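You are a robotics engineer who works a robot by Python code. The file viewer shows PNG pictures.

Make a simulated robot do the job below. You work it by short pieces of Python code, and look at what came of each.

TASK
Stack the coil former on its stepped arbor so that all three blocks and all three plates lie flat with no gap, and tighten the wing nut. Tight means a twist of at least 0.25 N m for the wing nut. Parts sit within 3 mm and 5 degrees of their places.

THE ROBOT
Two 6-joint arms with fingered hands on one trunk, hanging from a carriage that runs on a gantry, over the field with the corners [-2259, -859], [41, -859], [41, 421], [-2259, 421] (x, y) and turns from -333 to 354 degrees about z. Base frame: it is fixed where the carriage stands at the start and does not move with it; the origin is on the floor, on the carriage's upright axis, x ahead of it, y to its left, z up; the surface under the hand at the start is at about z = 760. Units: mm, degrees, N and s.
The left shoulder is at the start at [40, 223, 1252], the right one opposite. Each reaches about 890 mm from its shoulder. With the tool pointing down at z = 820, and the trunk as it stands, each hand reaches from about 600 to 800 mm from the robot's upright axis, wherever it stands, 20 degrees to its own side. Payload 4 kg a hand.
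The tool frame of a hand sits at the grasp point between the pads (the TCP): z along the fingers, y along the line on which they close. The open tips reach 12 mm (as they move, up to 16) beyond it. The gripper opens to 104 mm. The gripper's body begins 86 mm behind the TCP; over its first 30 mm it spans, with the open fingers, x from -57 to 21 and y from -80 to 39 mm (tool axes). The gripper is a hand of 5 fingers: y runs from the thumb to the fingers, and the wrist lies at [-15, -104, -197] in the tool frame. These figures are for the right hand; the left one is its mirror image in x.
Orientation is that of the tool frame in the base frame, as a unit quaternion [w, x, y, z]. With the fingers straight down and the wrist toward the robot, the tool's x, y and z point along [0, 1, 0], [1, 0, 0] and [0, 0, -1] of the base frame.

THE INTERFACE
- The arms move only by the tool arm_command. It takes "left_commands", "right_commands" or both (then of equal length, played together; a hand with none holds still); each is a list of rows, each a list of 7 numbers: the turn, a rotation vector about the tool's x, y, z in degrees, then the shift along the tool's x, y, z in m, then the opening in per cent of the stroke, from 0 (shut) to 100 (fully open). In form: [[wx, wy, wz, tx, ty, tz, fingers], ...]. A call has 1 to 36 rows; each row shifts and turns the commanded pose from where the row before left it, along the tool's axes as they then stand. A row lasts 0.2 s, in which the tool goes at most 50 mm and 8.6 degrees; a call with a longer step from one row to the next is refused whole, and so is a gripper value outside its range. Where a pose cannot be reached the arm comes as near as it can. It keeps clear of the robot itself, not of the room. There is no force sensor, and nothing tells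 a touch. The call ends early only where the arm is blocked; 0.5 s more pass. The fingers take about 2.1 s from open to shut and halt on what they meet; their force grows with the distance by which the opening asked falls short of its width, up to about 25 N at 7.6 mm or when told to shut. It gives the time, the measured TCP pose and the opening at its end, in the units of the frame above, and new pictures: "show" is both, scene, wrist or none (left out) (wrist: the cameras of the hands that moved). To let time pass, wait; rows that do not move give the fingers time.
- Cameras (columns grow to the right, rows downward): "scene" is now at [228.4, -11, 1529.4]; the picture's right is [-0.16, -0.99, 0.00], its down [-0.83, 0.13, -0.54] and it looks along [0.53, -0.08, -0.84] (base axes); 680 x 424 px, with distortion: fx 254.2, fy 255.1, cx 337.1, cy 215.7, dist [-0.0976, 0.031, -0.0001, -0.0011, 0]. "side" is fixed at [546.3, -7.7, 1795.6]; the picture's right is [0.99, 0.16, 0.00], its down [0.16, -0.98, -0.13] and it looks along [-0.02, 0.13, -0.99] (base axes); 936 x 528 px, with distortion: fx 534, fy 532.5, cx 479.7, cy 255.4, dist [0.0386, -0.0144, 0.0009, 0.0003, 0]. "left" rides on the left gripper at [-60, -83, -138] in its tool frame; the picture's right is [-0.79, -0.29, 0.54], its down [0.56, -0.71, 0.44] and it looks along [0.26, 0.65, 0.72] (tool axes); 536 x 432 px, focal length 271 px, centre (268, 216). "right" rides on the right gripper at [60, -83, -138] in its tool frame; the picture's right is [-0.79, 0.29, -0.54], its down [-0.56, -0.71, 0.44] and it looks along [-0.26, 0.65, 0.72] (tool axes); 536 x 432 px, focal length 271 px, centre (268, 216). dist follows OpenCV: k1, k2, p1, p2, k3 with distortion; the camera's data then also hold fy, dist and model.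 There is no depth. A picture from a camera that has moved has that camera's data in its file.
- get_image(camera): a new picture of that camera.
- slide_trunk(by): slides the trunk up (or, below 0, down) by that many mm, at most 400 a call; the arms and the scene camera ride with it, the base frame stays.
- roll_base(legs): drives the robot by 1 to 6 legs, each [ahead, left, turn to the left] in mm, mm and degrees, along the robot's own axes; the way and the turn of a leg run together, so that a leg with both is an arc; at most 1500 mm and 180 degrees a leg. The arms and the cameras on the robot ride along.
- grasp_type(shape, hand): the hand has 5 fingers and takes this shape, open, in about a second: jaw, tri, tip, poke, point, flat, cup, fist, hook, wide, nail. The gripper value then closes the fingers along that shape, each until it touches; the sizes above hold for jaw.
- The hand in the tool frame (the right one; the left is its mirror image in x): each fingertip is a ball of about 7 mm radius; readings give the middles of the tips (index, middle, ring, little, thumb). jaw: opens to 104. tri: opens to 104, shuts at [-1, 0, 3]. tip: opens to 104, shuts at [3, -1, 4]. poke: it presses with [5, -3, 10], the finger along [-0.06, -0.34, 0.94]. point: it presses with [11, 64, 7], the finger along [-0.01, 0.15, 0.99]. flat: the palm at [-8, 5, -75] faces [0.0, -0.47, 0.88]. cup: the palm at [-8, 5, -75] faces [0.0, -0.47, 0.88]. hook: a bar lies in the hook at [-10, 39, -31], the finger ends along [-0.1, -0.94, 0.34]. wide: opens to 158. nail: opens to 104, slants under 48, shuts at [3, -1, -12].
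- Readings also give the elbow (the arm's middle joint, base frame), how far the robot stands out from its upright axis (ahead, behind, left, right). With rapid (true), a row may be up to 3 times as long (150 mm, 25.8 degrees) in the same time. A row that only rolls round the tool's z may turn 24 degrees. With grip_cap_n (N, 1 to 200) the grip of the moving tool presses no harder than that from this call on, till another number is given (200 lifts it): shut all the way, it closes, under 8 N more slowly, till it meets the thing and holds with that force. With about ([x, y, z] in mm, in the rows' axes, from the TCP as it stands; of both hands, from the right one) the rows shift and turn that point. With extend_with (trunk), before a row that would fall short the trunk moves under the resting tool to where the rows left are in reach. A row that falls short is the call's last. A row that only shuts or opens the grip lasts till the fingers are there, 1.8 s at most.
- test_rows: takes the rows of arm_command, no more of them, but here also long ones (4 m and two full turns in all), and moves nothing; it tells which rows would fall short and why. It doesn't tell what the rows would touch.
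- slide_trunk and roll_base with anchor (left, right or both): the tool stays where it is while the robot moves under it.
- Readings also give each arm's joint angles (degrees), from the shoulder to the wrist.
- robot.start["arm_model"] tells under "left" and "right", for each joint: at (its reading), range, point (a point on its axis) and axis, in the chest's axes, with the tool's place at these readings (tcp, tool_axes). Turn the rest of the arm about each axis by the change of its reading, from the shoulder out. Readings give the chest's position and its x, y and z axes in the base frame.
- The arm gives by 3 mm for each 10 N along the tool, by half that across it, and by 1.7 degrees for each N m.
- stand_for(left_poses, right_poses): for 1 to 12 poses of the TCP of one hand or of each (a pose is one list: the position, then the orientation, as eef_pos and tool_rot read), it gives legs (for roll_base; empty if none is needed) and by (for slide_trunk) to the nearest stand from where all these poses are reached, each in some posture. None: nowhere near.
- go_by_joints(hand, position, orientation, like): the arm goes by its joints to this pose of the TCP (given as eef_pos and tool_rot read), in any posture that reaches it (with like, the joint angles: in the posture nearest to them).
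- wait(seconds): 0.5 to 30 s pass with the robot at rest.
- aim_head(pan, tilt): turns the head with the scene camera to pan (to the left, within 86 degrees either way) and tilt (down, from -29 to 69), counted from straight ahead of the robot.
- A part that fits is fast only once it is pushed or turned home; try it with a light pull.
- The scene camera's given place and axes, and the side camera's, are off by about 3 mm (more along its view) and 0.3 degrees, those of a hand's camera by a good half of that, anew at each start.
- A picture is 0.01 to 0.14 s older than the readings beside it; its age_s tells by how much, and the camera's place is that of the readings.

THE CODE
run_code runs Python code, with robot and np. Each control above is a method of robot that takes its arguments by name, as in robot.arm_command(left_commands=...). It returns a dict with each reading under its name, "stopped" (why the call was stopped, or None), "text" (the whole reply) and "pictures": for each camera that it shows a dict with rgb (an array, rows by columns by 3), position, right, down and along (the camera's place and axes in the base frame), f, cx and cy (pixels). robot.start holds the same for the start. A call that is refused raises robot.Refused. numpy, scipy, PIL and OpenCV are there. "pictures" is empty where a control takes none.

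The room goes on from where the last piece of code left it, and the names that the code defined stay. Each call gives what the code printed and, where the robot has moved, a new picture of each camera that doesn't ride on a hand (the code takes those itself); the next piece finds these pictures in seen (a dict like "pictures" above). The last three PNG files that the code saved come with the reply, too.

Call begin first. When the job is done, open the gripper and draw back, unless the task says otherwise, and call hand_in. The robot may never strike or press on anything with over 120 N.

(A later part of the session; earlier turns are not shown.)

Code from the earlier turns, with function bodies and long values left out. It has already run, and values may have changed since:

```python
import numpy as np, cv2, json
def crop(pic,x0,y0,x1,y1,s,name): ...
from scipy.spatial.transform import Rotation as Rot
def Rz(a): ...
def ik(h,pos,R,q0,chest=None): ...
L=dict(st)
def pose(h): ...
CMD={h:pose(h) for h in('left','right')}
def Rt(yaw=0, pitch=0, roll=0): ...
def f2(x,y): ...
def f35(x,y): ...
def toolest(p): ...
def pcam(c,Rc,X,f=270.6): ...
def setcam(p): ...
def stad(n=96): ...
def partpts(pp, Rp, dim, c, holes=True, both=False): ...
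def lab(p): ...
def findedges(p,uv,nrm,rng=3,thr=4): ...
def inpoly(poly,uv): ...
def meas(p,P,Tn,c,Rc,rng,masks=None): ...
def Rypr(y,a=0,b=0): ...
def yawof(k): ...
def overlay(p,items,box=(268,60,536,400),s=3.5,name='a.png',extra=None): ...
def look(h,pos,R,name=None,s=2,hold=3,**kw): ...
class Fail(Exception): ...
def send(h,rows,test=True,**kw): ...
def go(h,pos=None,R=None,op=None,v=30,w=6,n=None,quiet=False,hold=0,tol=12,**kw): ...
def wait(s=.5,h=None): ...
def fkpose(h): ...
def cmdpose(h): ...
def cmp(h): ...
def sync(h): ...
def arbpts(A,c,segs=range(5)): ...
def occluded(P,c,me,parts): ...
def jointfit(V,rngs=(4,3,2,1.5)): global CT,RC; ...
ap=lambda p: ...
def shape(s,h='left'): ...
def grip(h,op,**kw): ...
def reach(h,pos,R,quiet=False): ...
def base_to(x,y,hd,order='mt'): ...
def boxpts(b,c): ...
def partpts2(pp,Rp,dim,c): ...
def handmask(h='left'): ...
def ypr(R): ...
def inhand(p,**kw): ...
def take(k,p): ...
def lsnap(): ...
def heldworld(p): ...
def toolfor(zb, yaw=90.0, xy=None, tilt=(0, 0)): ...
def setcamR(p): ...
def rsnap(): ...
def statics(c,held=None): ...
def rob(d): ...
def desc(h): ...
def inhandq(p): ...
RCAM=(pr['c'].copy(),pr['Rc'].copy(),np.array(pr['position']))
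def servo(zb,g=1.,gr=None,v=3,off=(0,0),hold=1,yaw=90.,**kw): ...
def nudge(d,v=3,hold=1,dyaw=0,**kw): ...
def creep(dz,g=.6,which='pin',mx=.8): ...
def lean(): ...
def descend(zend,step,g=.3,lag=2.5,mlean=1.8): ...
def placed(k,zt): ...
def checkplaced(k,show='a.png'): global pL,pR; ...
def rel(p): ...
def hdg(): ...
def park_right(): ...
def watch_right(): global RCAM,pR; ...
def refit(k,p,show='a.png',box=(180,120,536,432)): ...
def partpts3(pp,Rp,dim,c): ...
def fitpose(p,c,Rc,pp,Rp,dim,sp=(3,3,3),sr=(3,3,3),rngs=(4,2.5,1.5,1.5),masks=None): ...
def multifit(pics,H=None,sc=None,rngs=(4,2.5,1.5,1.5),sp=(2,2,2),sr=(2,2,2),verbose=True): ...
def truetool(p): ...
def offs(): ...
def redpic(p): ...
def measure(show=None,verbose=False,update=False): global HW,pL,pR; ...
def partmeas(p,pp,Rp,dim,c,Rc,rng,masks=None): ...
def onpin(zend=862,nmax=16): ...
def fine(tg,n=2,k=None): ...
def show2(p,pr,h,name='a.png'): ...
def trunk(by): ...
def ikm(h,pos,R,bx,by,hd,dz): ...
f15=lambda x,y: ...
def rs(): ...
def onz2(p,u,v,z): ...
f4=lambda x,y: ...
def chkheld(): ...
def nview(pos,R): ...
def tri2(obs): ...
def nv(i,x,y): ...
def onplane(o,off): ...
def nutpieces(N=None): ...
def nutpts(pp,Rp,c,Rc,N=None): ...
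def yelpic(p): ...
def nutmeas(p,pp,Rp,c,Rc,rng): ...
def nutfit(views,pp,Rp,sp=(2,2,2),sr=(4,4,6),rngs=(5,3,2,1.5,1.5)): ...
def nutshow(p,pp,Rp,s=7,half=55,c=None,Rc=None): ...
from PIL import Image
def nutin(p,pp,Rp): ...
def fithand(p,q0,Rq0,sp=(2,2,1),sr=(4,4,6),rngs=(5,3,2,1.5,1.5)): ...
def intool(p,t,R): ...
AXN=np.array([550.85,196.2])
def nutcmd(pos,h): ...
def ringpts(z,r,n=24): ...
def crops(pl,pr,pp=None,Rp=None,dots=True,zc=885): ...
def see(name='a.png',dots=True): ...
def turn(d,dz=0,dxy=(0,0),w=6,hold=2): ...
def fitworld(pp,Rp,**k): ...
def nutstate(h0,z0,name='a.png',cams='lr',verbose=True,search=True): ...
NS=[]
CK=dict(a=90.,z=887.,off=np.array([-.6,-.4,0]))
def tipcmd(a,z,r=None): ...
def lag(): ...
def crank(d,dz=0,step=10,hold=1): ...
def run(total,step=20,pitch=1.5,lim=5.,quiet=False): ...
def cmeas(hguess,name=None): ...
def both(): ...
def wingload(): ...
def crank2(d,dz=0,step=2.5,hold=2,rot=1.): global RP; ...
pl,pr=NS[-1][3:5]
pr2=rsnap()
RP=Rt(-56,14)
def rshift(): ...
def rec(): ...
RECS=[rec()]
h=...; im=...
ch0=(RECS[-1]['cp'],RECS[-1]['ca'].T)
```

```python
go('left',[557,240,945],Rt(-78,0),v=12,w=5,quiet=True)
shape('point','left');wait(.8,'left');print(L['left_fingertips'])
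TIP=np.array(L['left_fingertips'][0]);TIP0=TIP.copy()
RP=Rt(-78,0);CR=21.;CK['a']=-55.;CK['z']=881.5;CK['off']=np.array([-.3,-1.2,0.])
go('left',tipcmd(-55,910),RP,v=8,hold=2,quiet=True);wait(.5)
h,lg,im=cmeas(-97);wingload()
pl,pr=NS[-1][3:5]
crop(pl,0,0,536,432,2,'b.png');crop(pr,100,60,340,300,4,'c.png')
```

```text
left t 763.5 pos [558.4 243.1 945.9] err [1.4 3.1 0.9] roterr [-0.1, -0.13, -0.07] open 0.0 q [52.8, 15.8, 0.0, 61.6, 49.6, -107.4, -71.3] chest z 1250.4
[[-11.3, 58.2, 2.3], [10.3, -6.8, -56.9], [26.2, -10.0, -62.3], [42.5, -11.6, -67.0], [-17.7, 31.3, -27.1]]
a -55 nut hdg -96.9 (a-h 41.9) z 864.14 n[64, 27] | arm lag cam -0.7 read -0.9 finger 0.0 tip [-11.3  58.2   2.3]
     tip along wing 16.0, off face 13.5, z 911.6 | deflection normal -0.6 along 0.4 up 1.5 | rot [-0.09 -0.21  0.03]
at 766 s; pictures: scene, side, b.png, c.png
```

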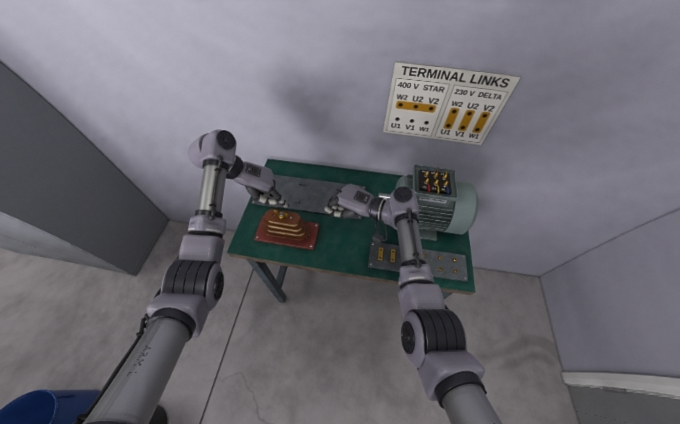

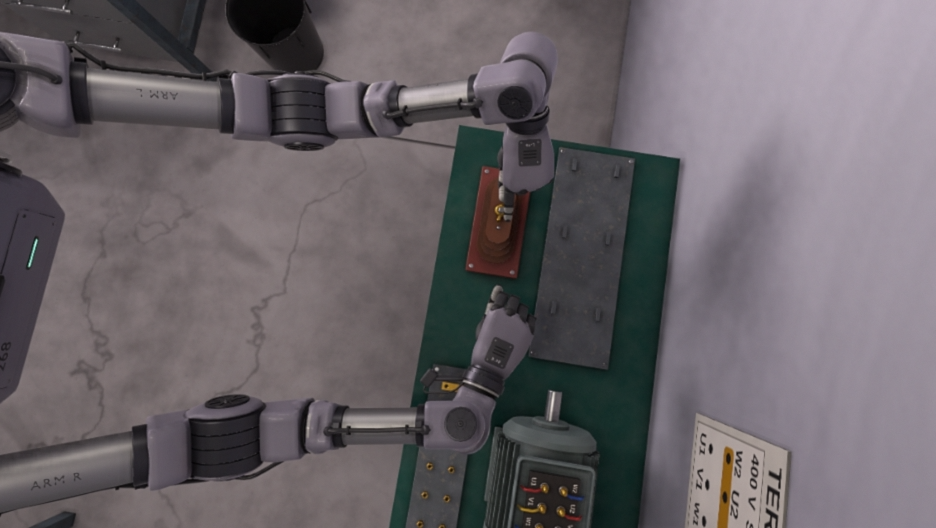

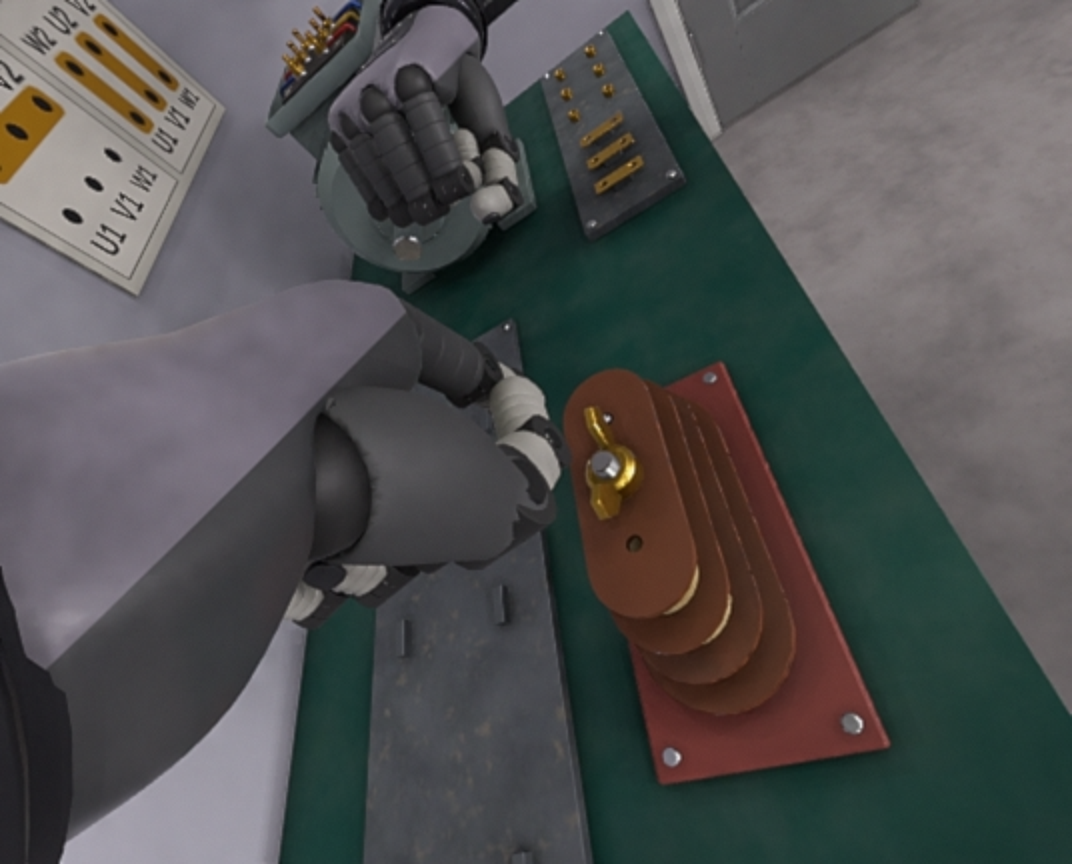

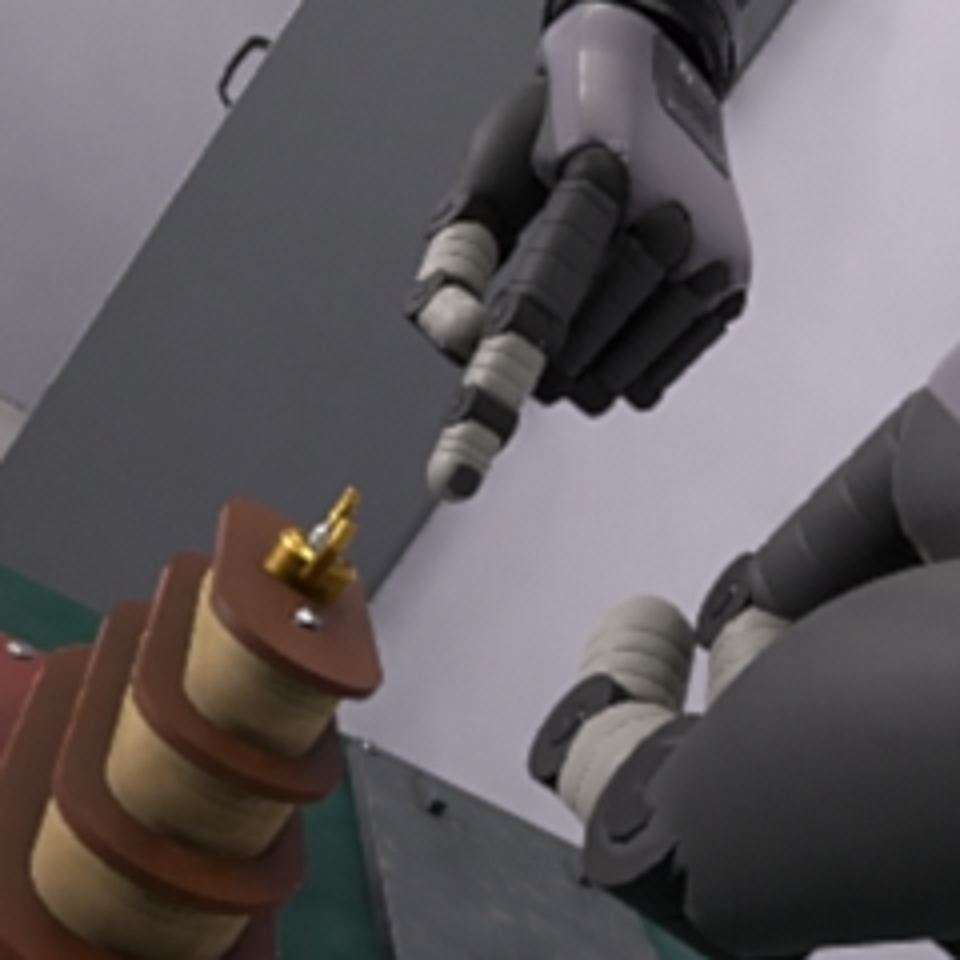

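```python
go('left',tipcmd(-55,881),RP,v=5,hold=2,quiet=True);CK['z']=881.;wait(.5)
G=[]
def gauge(hg):
    global h
    pl=lsnap();multifit([pl],None,sc=[(1.2,.4)],verbose=False);t,R=truetool(pl)
    n_,b,info=nutfit([(pl,pl['c'],pl['Rc'])],np.array([550.8,196.2,863.7]),Rz(hg),sp=(.3,.3,.3),sr=(.3,.3,15),rngs=(4,2.5,1.5,1.5))
    h=hg+((ypr(b)[0]-hg+180)%360-180);hh=np.radians(h);u=np.array([np.cos(hh),np.sin(hh),0]);n=np.array([np.sin(hh),-np.cos(hh),0])
    f=np.array(L['left_fingertips'][0]);tp=t+R@f-np.array([*AXN,0]);e=t-(CMD['left'][0]-CK['off'])
    rot=Rot.from_matrix(R@RP.T).as_rotvec(degrees=True);rr=Rot.from_matrix(pose('left')[1]@RP.T).as_rotvec(degrees=True)
    ca=np.array(L['chest axes'])
    print('a %.0f hdg %.1f tip along %.1f off %.1f z %.1f | TCP give %s rot %s read %s | chest %s pitch %.2f | f %s'%(CK['a'],h,tp@u,-tp@n,tp[2],e.round(1),rot,rr,L['chest position'][:2],np.degrees(ca[0,2]),f))
    G.append(dict(a=CK['a'],h=h,e=e,rot=rot,cp=np.array(L['chest position']),pl=pl,n=n,al=tp@u,q=np.array(L['left_joint angles']),cmd=CMD['left'],ca=ca));return G[-1]
g=gauge(-97)
for d in (-6,-6,-5,-5,-4,-4,-4,-4,-4,-4,-4,-4):
    crank2(d,rot=0);wait(.5);g=gauge(h-1)
    if g['h']<-99.5 or g['cp'][0]>-68.8 or g['al']>23 or g['al']<13: break
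pl=g['pl'];pr=rsnap();pr['c'],pr['Rc']=RCAM[0].copy(),RCAM[1].copy()
Image.fromarray(crops(pl,pr,zc=878)).save('a.png')
```

```text
a -55 hdg -97.4 tip along 13.7 off 12.6 z 882.6 | TCP give [-1.4  2.   1.2] rot [-0.35 -0.48  0.04] read [-0.1  -0.13 -0.07] | chest [-71.8, -62.2] pitch 0.00 | f [-11.3  58.2   2.3]
a -61 hdg -98.1 tip along 14.4 off 10.8 z 882.8 | TCP give [-1.6  2.6  1.4] rot [-0.35 -0.49  0.05] read [-0.1  -0.13 -0.07] | chest [-71.8, -62.2] pitch 0.00 | f [-11.3  58.2   2.3]
a -67 hdg -98.0 tip along 17.0 off 9.3 z 882.7 | TCP give [-1.4  1.2  1.4] rot [-0.33 -0.51  0.03] read [-0.1  -0.13 -0.07] | chest [-71.8, -62.2] pitch 0.00 | f [-11.3  58.2   2.3]
a -72 hdg -97.6 tip along 17.6 off 8.3 z 882.7 | TCP give [-0.6  1.4  1.4] rot [-0.34 -0.49  0.04] read [-0.1  -0.13 -0.07] | chest [-71.8, -62.2] pitch 0.00 | f [-11.3  58.2   2.3]
a -77 hdg -97.5 tip along 22.8 off 8.1 z 884.6 | TCP give [-0.8  1.3  0.7] rot [-0.34 -0.31 -0.01] read [-0.1  -0.13 -0.07] | chest [-71.8, -62.2] pitch 0.00 | f [-11.1  62.9  -0.3]
a -81 hdg -97.6 tip along 23.8 off 6.7 z 884.0 | TCP give [-0.2  1.4  0.5] rot [-0.35 -0.32  0.03] read [-0.1  -0.13 -0.07] | chest [-71.8, -62.2] pitch 0.00 | f [-12.   63.3   0.2]
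at 778 s; pictures: scene, side, a.png
```

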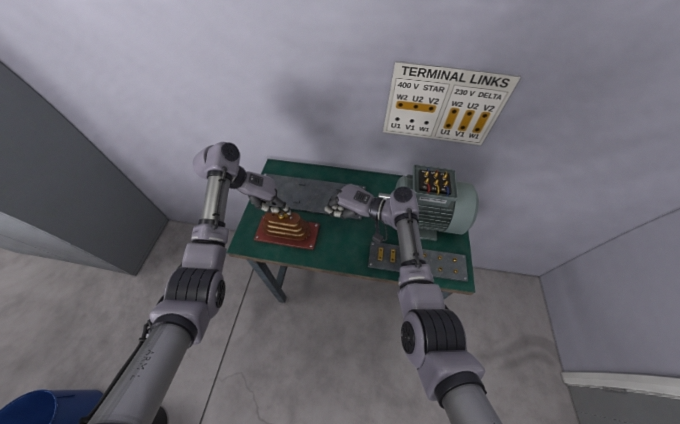

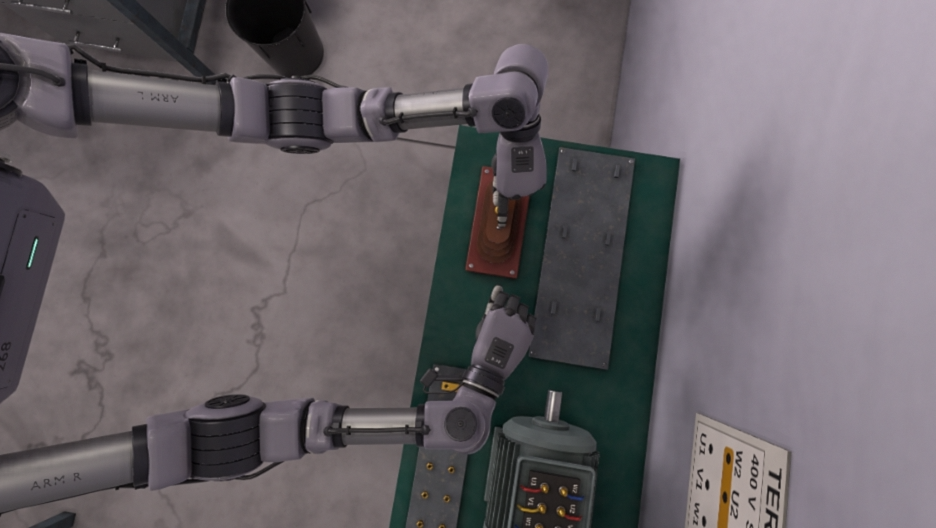

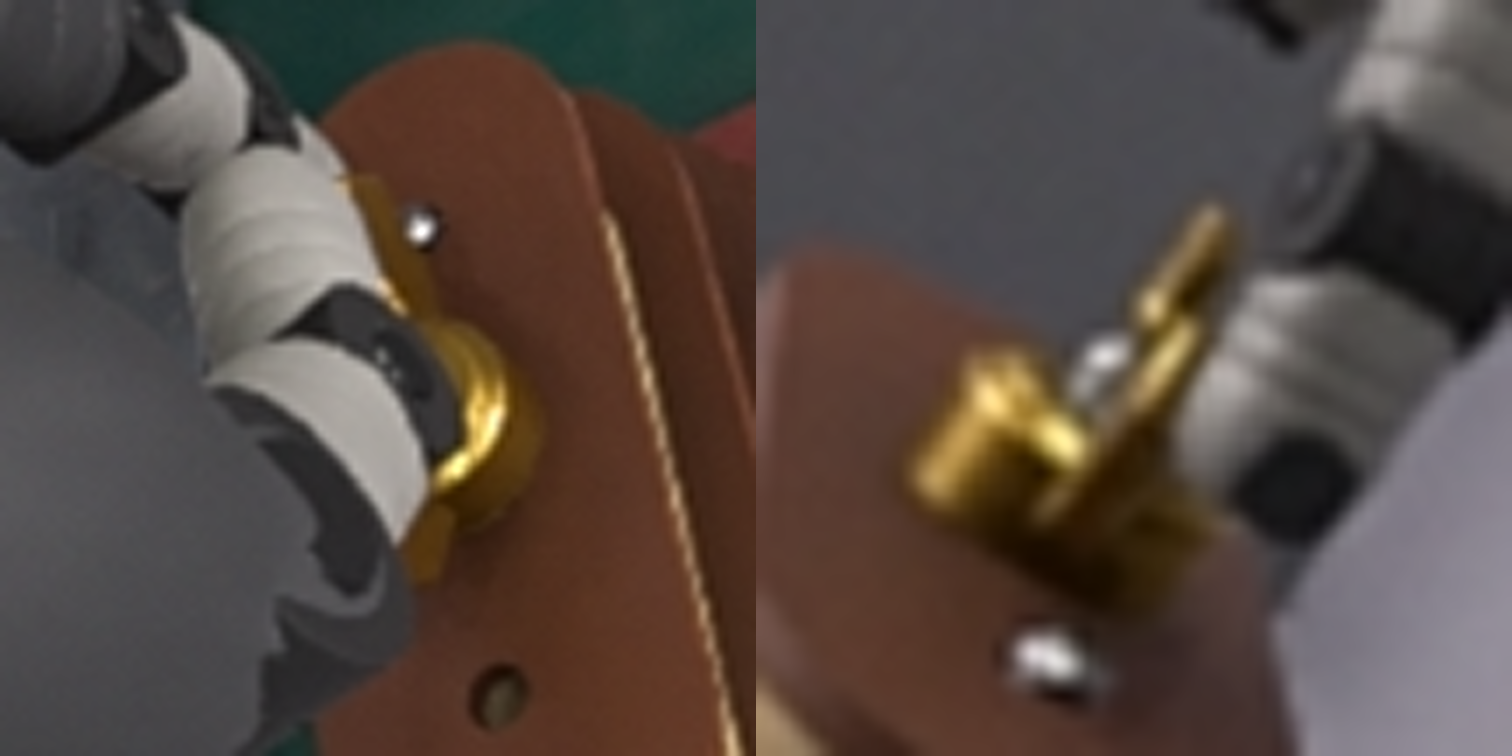

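```python
crank2(16,rot=0,hold=1);wait(.5);print(L['left_fingertips'][0])
TIP=np.array([-11.5,63.2,0.]);CR=20.5;CK['z']=880.;CK['a']=-62.
go('left',tipcmd(-62,880),RP,v=1.5,hold=2,quiet=True);wait(.5)
G=[];g=gauge(-97)
for d in (-6,-5,-5,-4,-4,-4,-4,-4,-4,-4,-4):
    crank2(d,rot=0);wait(.5);g=gauge(h-1)
    if g['h']<-100 or g['cp'][0]>-68.8 or g['al']>22.5 or g['al']<10: break
pl=g['pl'];pr=rsnap();pr['c'],pr['Rc']=RCAM[0].copy(),RCAM[1].copy()
Image.fromarray(crops(pl,pr,zc=878)).save('a.png')
```

```text
[-12.0, 63.3, 0.2]
a -62 hdg -98.4 tip along 15.7 off 10.6 z 881.1 | TCP give [-1.1  1.2  0.9] rot [-0.36 -0.51  0.04] read [-0.1  -0.13 -0.07] | chest [-71.8, -62.2] pitch 0.00 | f [-12.   63.3   0.2]
a -68 hdg -98.0 tip along 16.6 off 8.6 z 880.8 | TCP give [-1.1  1.6  0.7] rot [-0.33 -0.39  0.01] read [-0.1  -0.13 -0.07] | chest [-71.8, -62.2] pitch 0.00 | f [-12.   63.3   0.2]
a -73 hdg -98.3 tip along 15.4 off 7.3 z 882.0 | TCP give [-1.1  2.8  0.8] rot [-0.29 -0.33  0.23] read [-0.11 -0.01  0.17] | chest [-71.5, -62.3] pitch 0.02 | f [-11.5  62.6  -0.8]
a -78 hdg -98.0 tip along 16.3 off 6.8 z 882.2 | TCP give [-0.2  2.3  1.1] rot [-0.32 -0.33  0.53] read [-0.09 -0.24  0.4 ] | chest [-71.0, -62.4] pitch 0.05 | f [-11.5  62.6  -0.8]
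a -82 hdg -98.2 tip along 17.0 off 7.1 z 881.8 | TCP give [0.8 2.  1.4] rot [-0.21 -0.32  0.71] read [ 0.02 -0.23  0.63] | chest [-70.9, -62.2] pitch 0.05 | f [-11.3  62.8  -0.1]
a -86 hdg -97.4 tip along 16.9 off 6.7 z 881.6 | TCP give [2.  2.4 1.4] rot [-0.1  -0.29  0.82] read [ 0.04 -0.34  0.74] | chest [-70.7, -62.4] pitch 0.06 | f [-11.3  62.8  -0.1]
a -90 hdg -98.1 tip along 16.8 off 6.8 z 881.9 | TCP give [3.2 2.4 1.7] rot [-0.13 -0.32  0.95] read [ 0.15 -0.33  0.97] | chest [-70.6, -62.3] pitch 0.07 | f [-11.3  62.8  -0.1]
a -94 hdg -98.0 tip along 16.7 off 6.5 z 882.3 | TCP give [4.1 2.5 2.1] rot [-0.03 -0.32  1.21] read [ 0.15 -0.33  1.1 ] | chest [-69.4, -61.9] pitch 0.09 | f [-11.3  62.8  -0.1]
a -98 hdg -97.9 tip along 16.6 off 6.1 z 882.8 | TCP give [5.1 1.2 2.6] rot [ 0.09 -0.42  1.47] read [ 0.16 -0.44  1.44] | chest [-69.1, -62.0] pitch 0.10 | f [-11.2  61.5  -0.3]
a -102 hdg -98.6 tip along 18.0 off 5.8 z 883.2 | TCP give [5.7 1.9 2.7] rot [ 0.14 -0.41  1.79] read [ 0.28 -0.43  1.67] | chest [-68.9, -63.5] pitch 0.12 | f [-12.1  63.7  -0.7]
a -106 hdg -100.9 tip along 17.4 off 7.1 z 883.3 | TCP give [6.5 1.  2.9] rot [ 0.26 -0.31  1.89] read [ 0.4  -0.53  1.78] | chest [-68.9, -63.6] pitch 0.13 | f [-10.7  63.2  -0.7]
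at 797 s; pictures: scene, side, a.png
```

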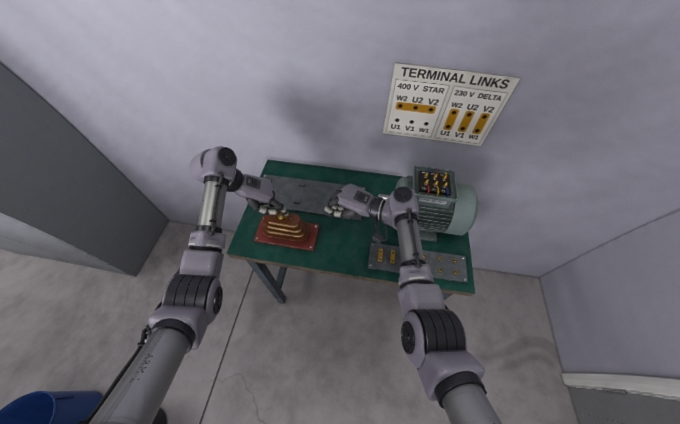

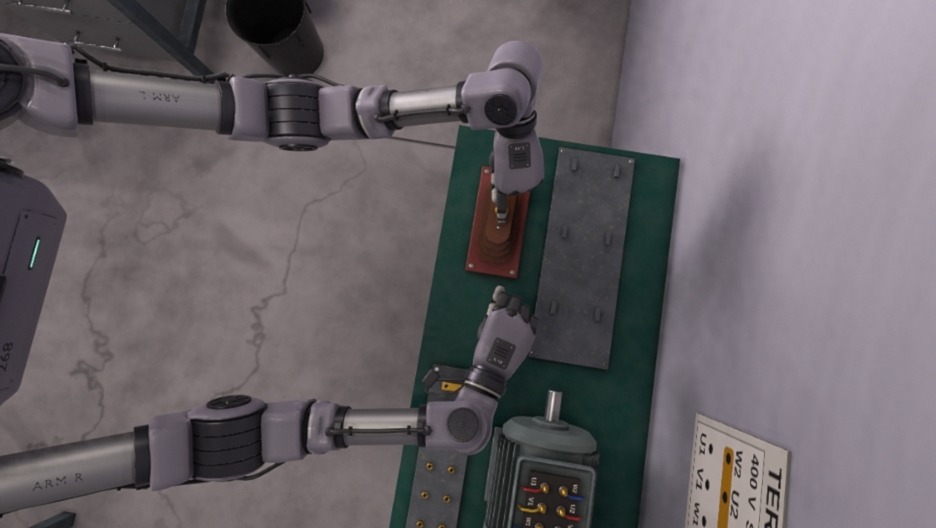

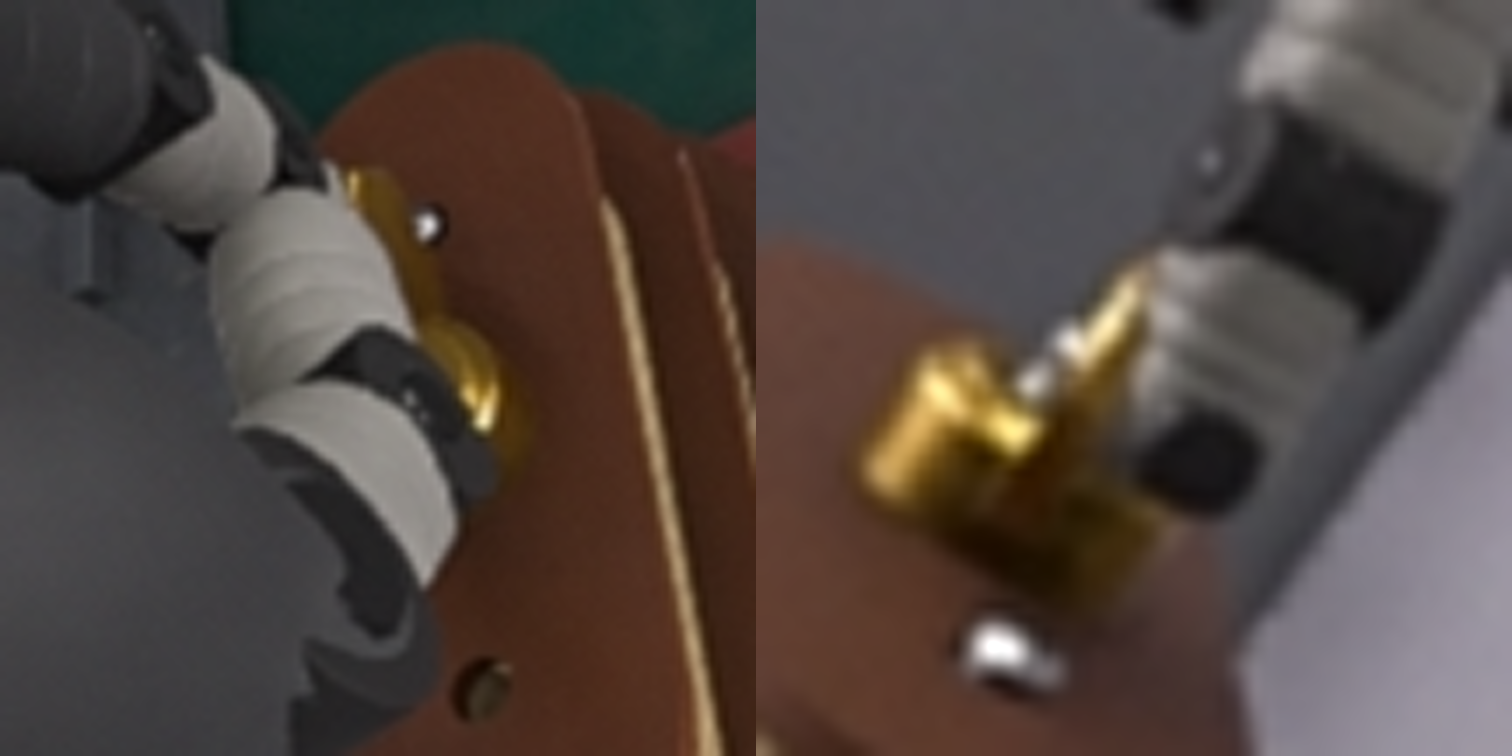

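```python
def torque(g,rot0=.03):
    pl=g['pl'];t,R=truetool(pl);f=np.array(L['left_fingertips'][0]);nr=-g['n']
    r=R@f+g['n']*6;lev=np.cross(r,nr)[2];F=(g['rot'][2]-rot0)/1.7/(lev/1000)
    print('      lever %.0f mm, force %.1f N, torque %.2f N m'%(lev,F,F*g['al']/1000));return F*g['al']/1000
torque(g)
for i in range(7):
    crank2(-4,rot=(.3 if i<4 else 0));wait(.5);g=gauge(h-3);T=torque(g)
    if g['al']>21.5 or g['al']<12 or T>.48: break
pl=g['pl'];pr=rsnap();pr['c'],pr['Rc']=RCAM[0].copy(),RCAM[1].copy()
Image.fromarray(crops(pl,pr,zc=878)).save('a.png')
```

```text
lever 62 mm, force 17.7 N, torque 0.31 N m
a -110 hdg -103.1 tip along 17.4 off 6.9 z 883.2 | TCP give [6.7 0.5 2.9] rot [ 0.38 -0.32  2.12] read [ 0.39 -0.42  2.06] | chest [-68.6, -63.5] pitch 0.14 | f [-10.7  63.2  -0.7]
      lever 62 mm, force 20.0 N, torque 0.35 N m
a -114 hdg -106.6 tip along 17.0 off 7.2 z 883.4 | TCP give [7.2 0.2 3.2] rot [ 0.45 -0.55  2.17] read [ 0.51 -0.65  2.11] | chest [-68.7, -63.8] pitch 0.13 | f [-10.7  63.2  -0.7]
      lever 61 mm, force 20.7 N, torque 0.35 N m
a -118 hdg -109.6 tip along 16.8 off 7.0 z 883.5 | TCP give [ 7.3 -0.2  3.3] rot [ 0.41 -0.84  2.27] read [ 0.52 -0.77  2.27] | chest [-68.5, -63.8] pitch 0.14 | f [-10.7  63.2  -0.7]
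      lever 60 mm, force 22.0 N, torque 0.37 N m
a -122 hdg -113.4 tip along 16.5 off 6.6 z 883.4 | TCP give [ 7.  -0.5  3.5] rot [ 0.15 -0.8   2.31] read [ 0.38 -0.55  2.2 ] | chest [-68.4, -64.0] pitch 0.15 | f [-10.7  63.1  -0.1]
      lever 59 mm, force 22.8 N, torque 0.38 N m
a -126 hdg -112.5 tip along 17.1 off 6.2 z 883.1 | TCP give [ 8.2 -1.5  3.5] rot [ 0.18 -0.76  2.33] read [ 0.38 -0.55  2.2 ] | chest [-68.4, -64.0] pitch 0.15 | f [-11.1  63.3   0.1]
      lever 60 mm, force 22.7 N, torque 0.39 N m
a -130 hdg -116.5 tip along 17.5 off 6.3 z 882.9 | TCP give [ 8.7 -1.5  2.9] rot [ 0.13 -0.75  2.31] read [ 0.27 -0.67  2.2 ] | chest [-67.5, -62.5] pitch 0.15 | f [-11.9  64.3  -0.2]
      lever 59 mm, force 22.7 N, torque 0.40 N m
a -134 hdg -116.9 tip along 16.4 off 6.3 z 883.5 | TCP give [ 9.5 -2.2  2.8] rot [ 0.11 -0.74  2.43] read [ 0.27 -0.67  2.32] | chest [-67.3, -62.8] pitch 0.16 | f [-11.3  63.6  -0.9]
      lever 58 mm, force 24.4 N, torque 0.40 N m
at 807 s; pictures: scene, side, a.png
```

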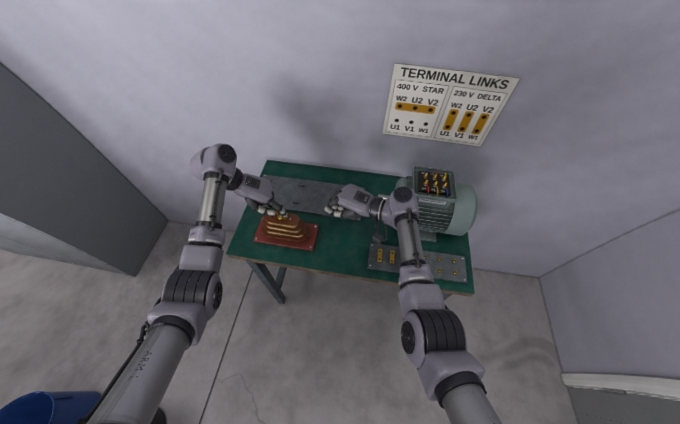

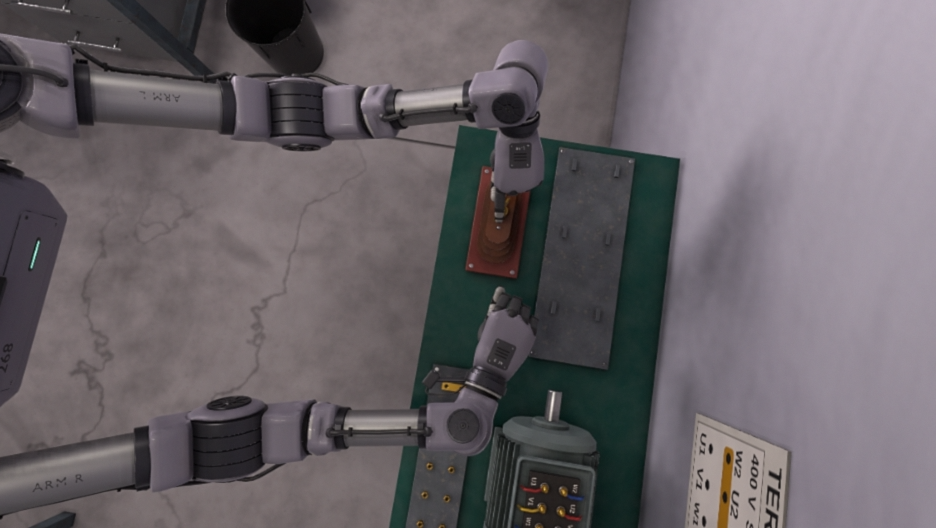

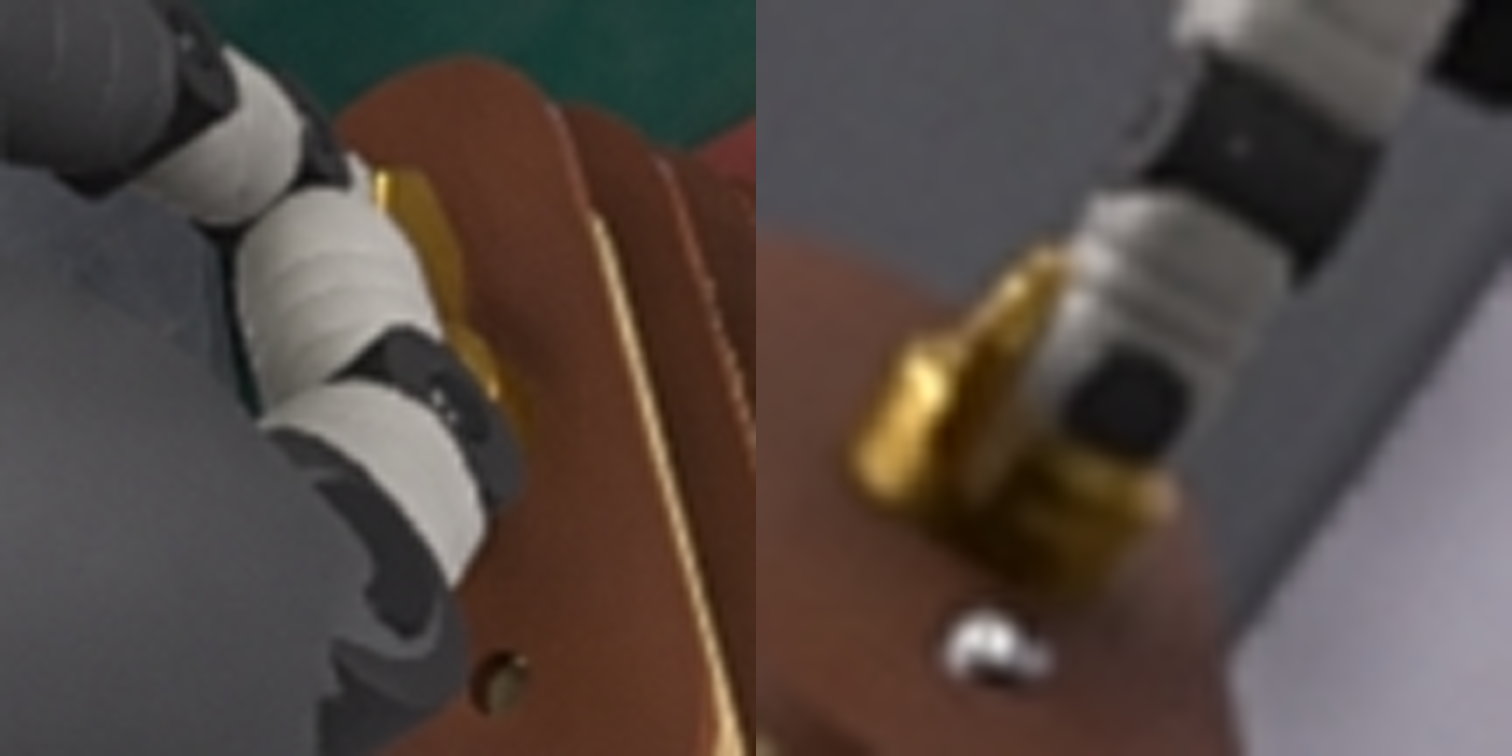

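```python
for i in range(7):
    crank2(-4,rot=0);wait(.5);g=gauge(h-3);T=torque(g)
    if g['al']>21.5 or g['al']<12 or T>.48: break
pl=g['pl'];pr=rsnap();pr['c'],pr['Rc']=RCAM[0].copy(),RCAM[1].copy()
Image.fromarray(crops(pl,pr,zc=878)).save('a.png')
```

```text
a -138 hdg -119.9 tip along 15.8 off 6.4 z 883.2 | TCP give [ 9.6 -3.7  3.4] rot [ 0.12 -0.76  2.44] read [ 0.28 -0.79  2.32] | chest [-67.3, -62.9] pitch 0.17 | f [-10.8  62.7   0. ]
      lever 55 mm, force 25.7 N, torque 0.41 N m
a -142 hdg -120.8 tip along 16.7 off 5.2 z 883.3 | TCP give [ 9.8 -3.4  3.1] rot [ 0.04 -0.82  2.47] read [ 0.28 -0.79  2.33] | chest [-69.9, -64.3] pitch 0.17 | f [-12.1  64.   -0.3]
      lever 57 mm, force 25.4 N, torque 0.42 N m
a -146 hdg -122.6 tip along 16.6 off 5.3 z 882.8 | TCP give [10.1 -5.1  3.5] rot [ 0.12 -0.73  2.54] read [ 0.28 -0.79  2.33] | chest [-69.9, -64.5] pitch 0.17 | f [-12.   63.4   0.5]
      lever 55 mm, force 26.9 N, torque 0.45 N m
a -150 hdg -122.6 tip along 15.8 off 5.5 z 883.1 | TCP give [11.1 -6.2  3.1] rot [-0.08 -0.7   2.43] read [-0.06 -0.81  2.2 ] | chest [-69.9, -64.7] pitch 0.17 | f [-11.4  63.    0. ]
      lever 54 mm, force 26.0 N, torque 0.41 N m
a -154 hdg -124.9 tip along 17.1 off 6.0 z 883.1 | TCP give [11.2 -6.8  3.1] rot [-0.17 -0.74  2.41] read [-0.06 -0.81  2.32] | chest [-69.9, -64.8] pitch 0.17 | f [-12.1  64.7   0.2]
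      lever 55 mm, force 25.7 N, torque 0.44 N m
a -158 hdg -127.0 tip along 15.5 off 5.3 z 883.5 | TCP give [11.3 -8.1  3.4] rot [-0.06 -0.65  2.47] read [ 0.05 -0.8   2.33] | chest [-68.3, -64.6] pitch 0.18 | f [-11.6  62.8  -0.1]
      lever 52 mm, force 27.8 N, torque 0.43 N m
a -162 hdg -128.0 tip along 15.5 off 5.0 z 884.1 | TCP give [11.5 -8.5  3.6] rot [-0.15 -0.78  2.44] read [-0.06 -0.81  2.33] | chest [-68.3, -64.8] pitch 0.17 | f [-11.9  63.5  -0.3]
      lever 52 mm, force 27.4 N, torque 0.43 N m
at 819 s; pictures: scene, side, a.png
```

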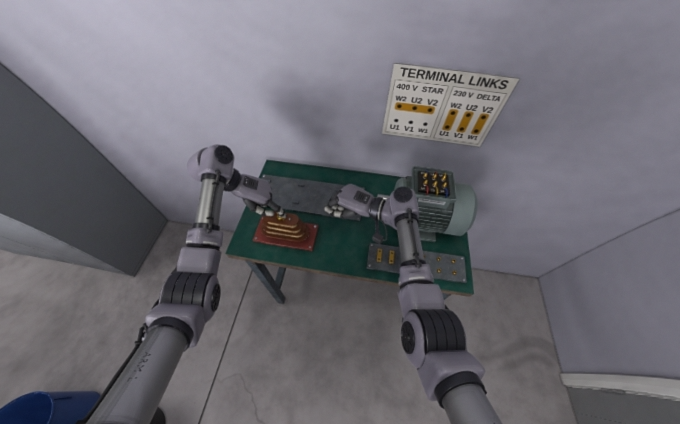

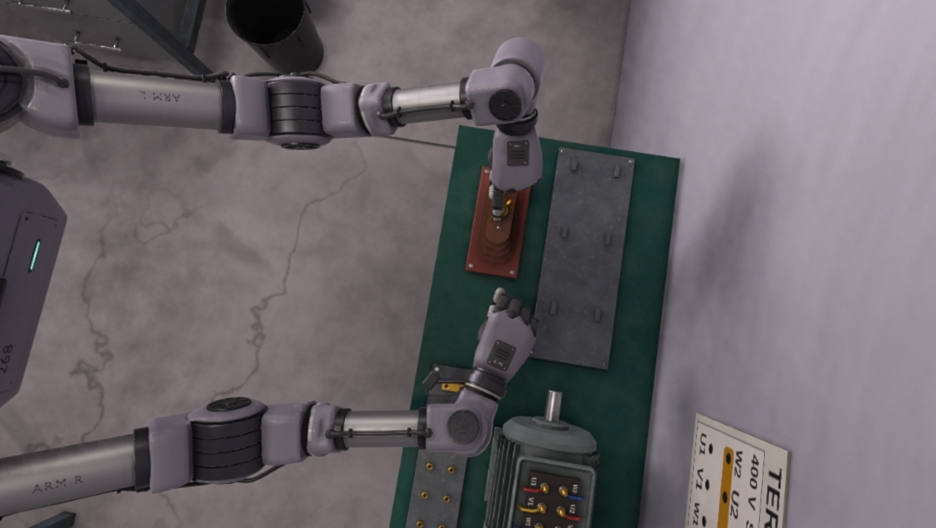

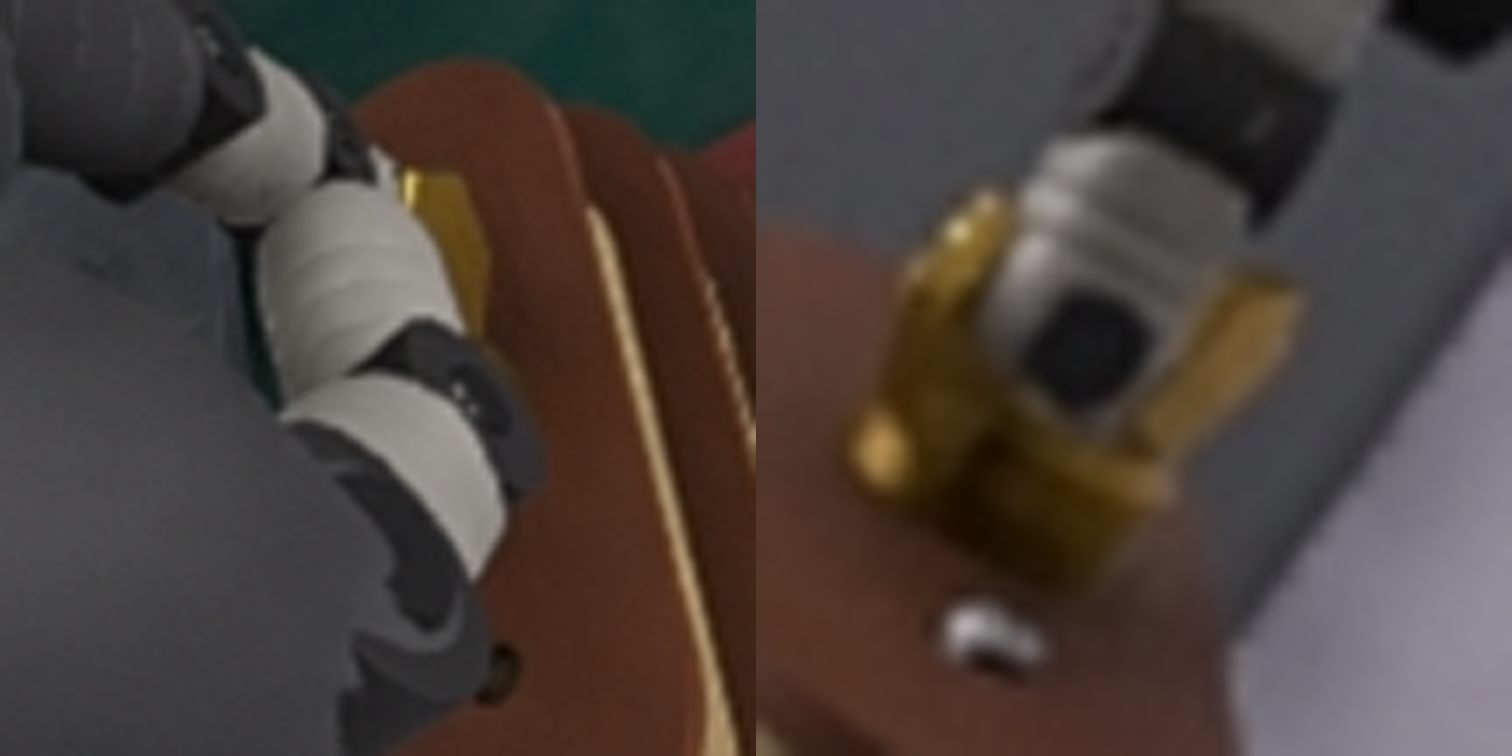

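```python
crank2(40,rot=0,step=3,hold=1);wait(.5);g=gauge(-128)
crank2(30,rot=0,step=3,hold=2);wait(.5);g=gauge(-128)
nudge([0,0,45],v=8,hold=1)
go('left',[556,235,950],Rt(-50,0),v=12,w=5,quiet=True)
go('left',[551,205,935],Rt(-15,8),v=12,w=5,hold=2,quiet=True);wait(1.)
print(L['chest position'],np.degrees(L['chest axes'][0][1:]))
pr2=rsnap();pr2['c'],pr2['Rc']=RCAM[0].copy(),RCAM[1].copy()
multifit([pr2],None,sc=[(1.5,.25)],rngs=(4,3,2,1.5));RCAM=(pr2['c'].copy(),pr2['Rc'].copy(),np.array(pr2['position']))
a,h,im=nutstate(-128,863.7)
pl,pr=NS[-1][3:5]
crop(pl,0,0,536,432,2,'b.png');crop(pr,20,140,260,380,4,'c.png')
```

```text
a -122 hdg -131.0 tip along 16.1 off 6.4 z 882.6 | TCP give [ 4.3 -1.1  3.1] rot [-0.26 -0.56  1.  ] read [-0.09 -0.46  0.95] | chest [-69.6, -62.5] pitch 0.07 | f [-11.4  61.    0.7]
a -92 hdg -132.9 tip along 14.9 off 10.7 z 880.6 | TCP give [-2.   1.8  0.5] rot [-0.05 -0.52  0.14] read [ 0.24 -0.1  -0.09] | chest [-72.0, -62.7] pitch 0.00 | f [-11.2  62.8  -0.1]
[-72.0, -62.7, 1250.6] [-0.34  0.  ]
  cams [[0.77, -0.79, 0.61, 0.02, 0.06, 0.15]] n [(433, 0)] rms 0.86
t 832.2 nut [551.02 196.41 863.88] [-129.29   -0.05    0.4 ] ([67, 30], 0.85)
at 832 s; pictures: scene, side, a.png, b.png, c.png
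```

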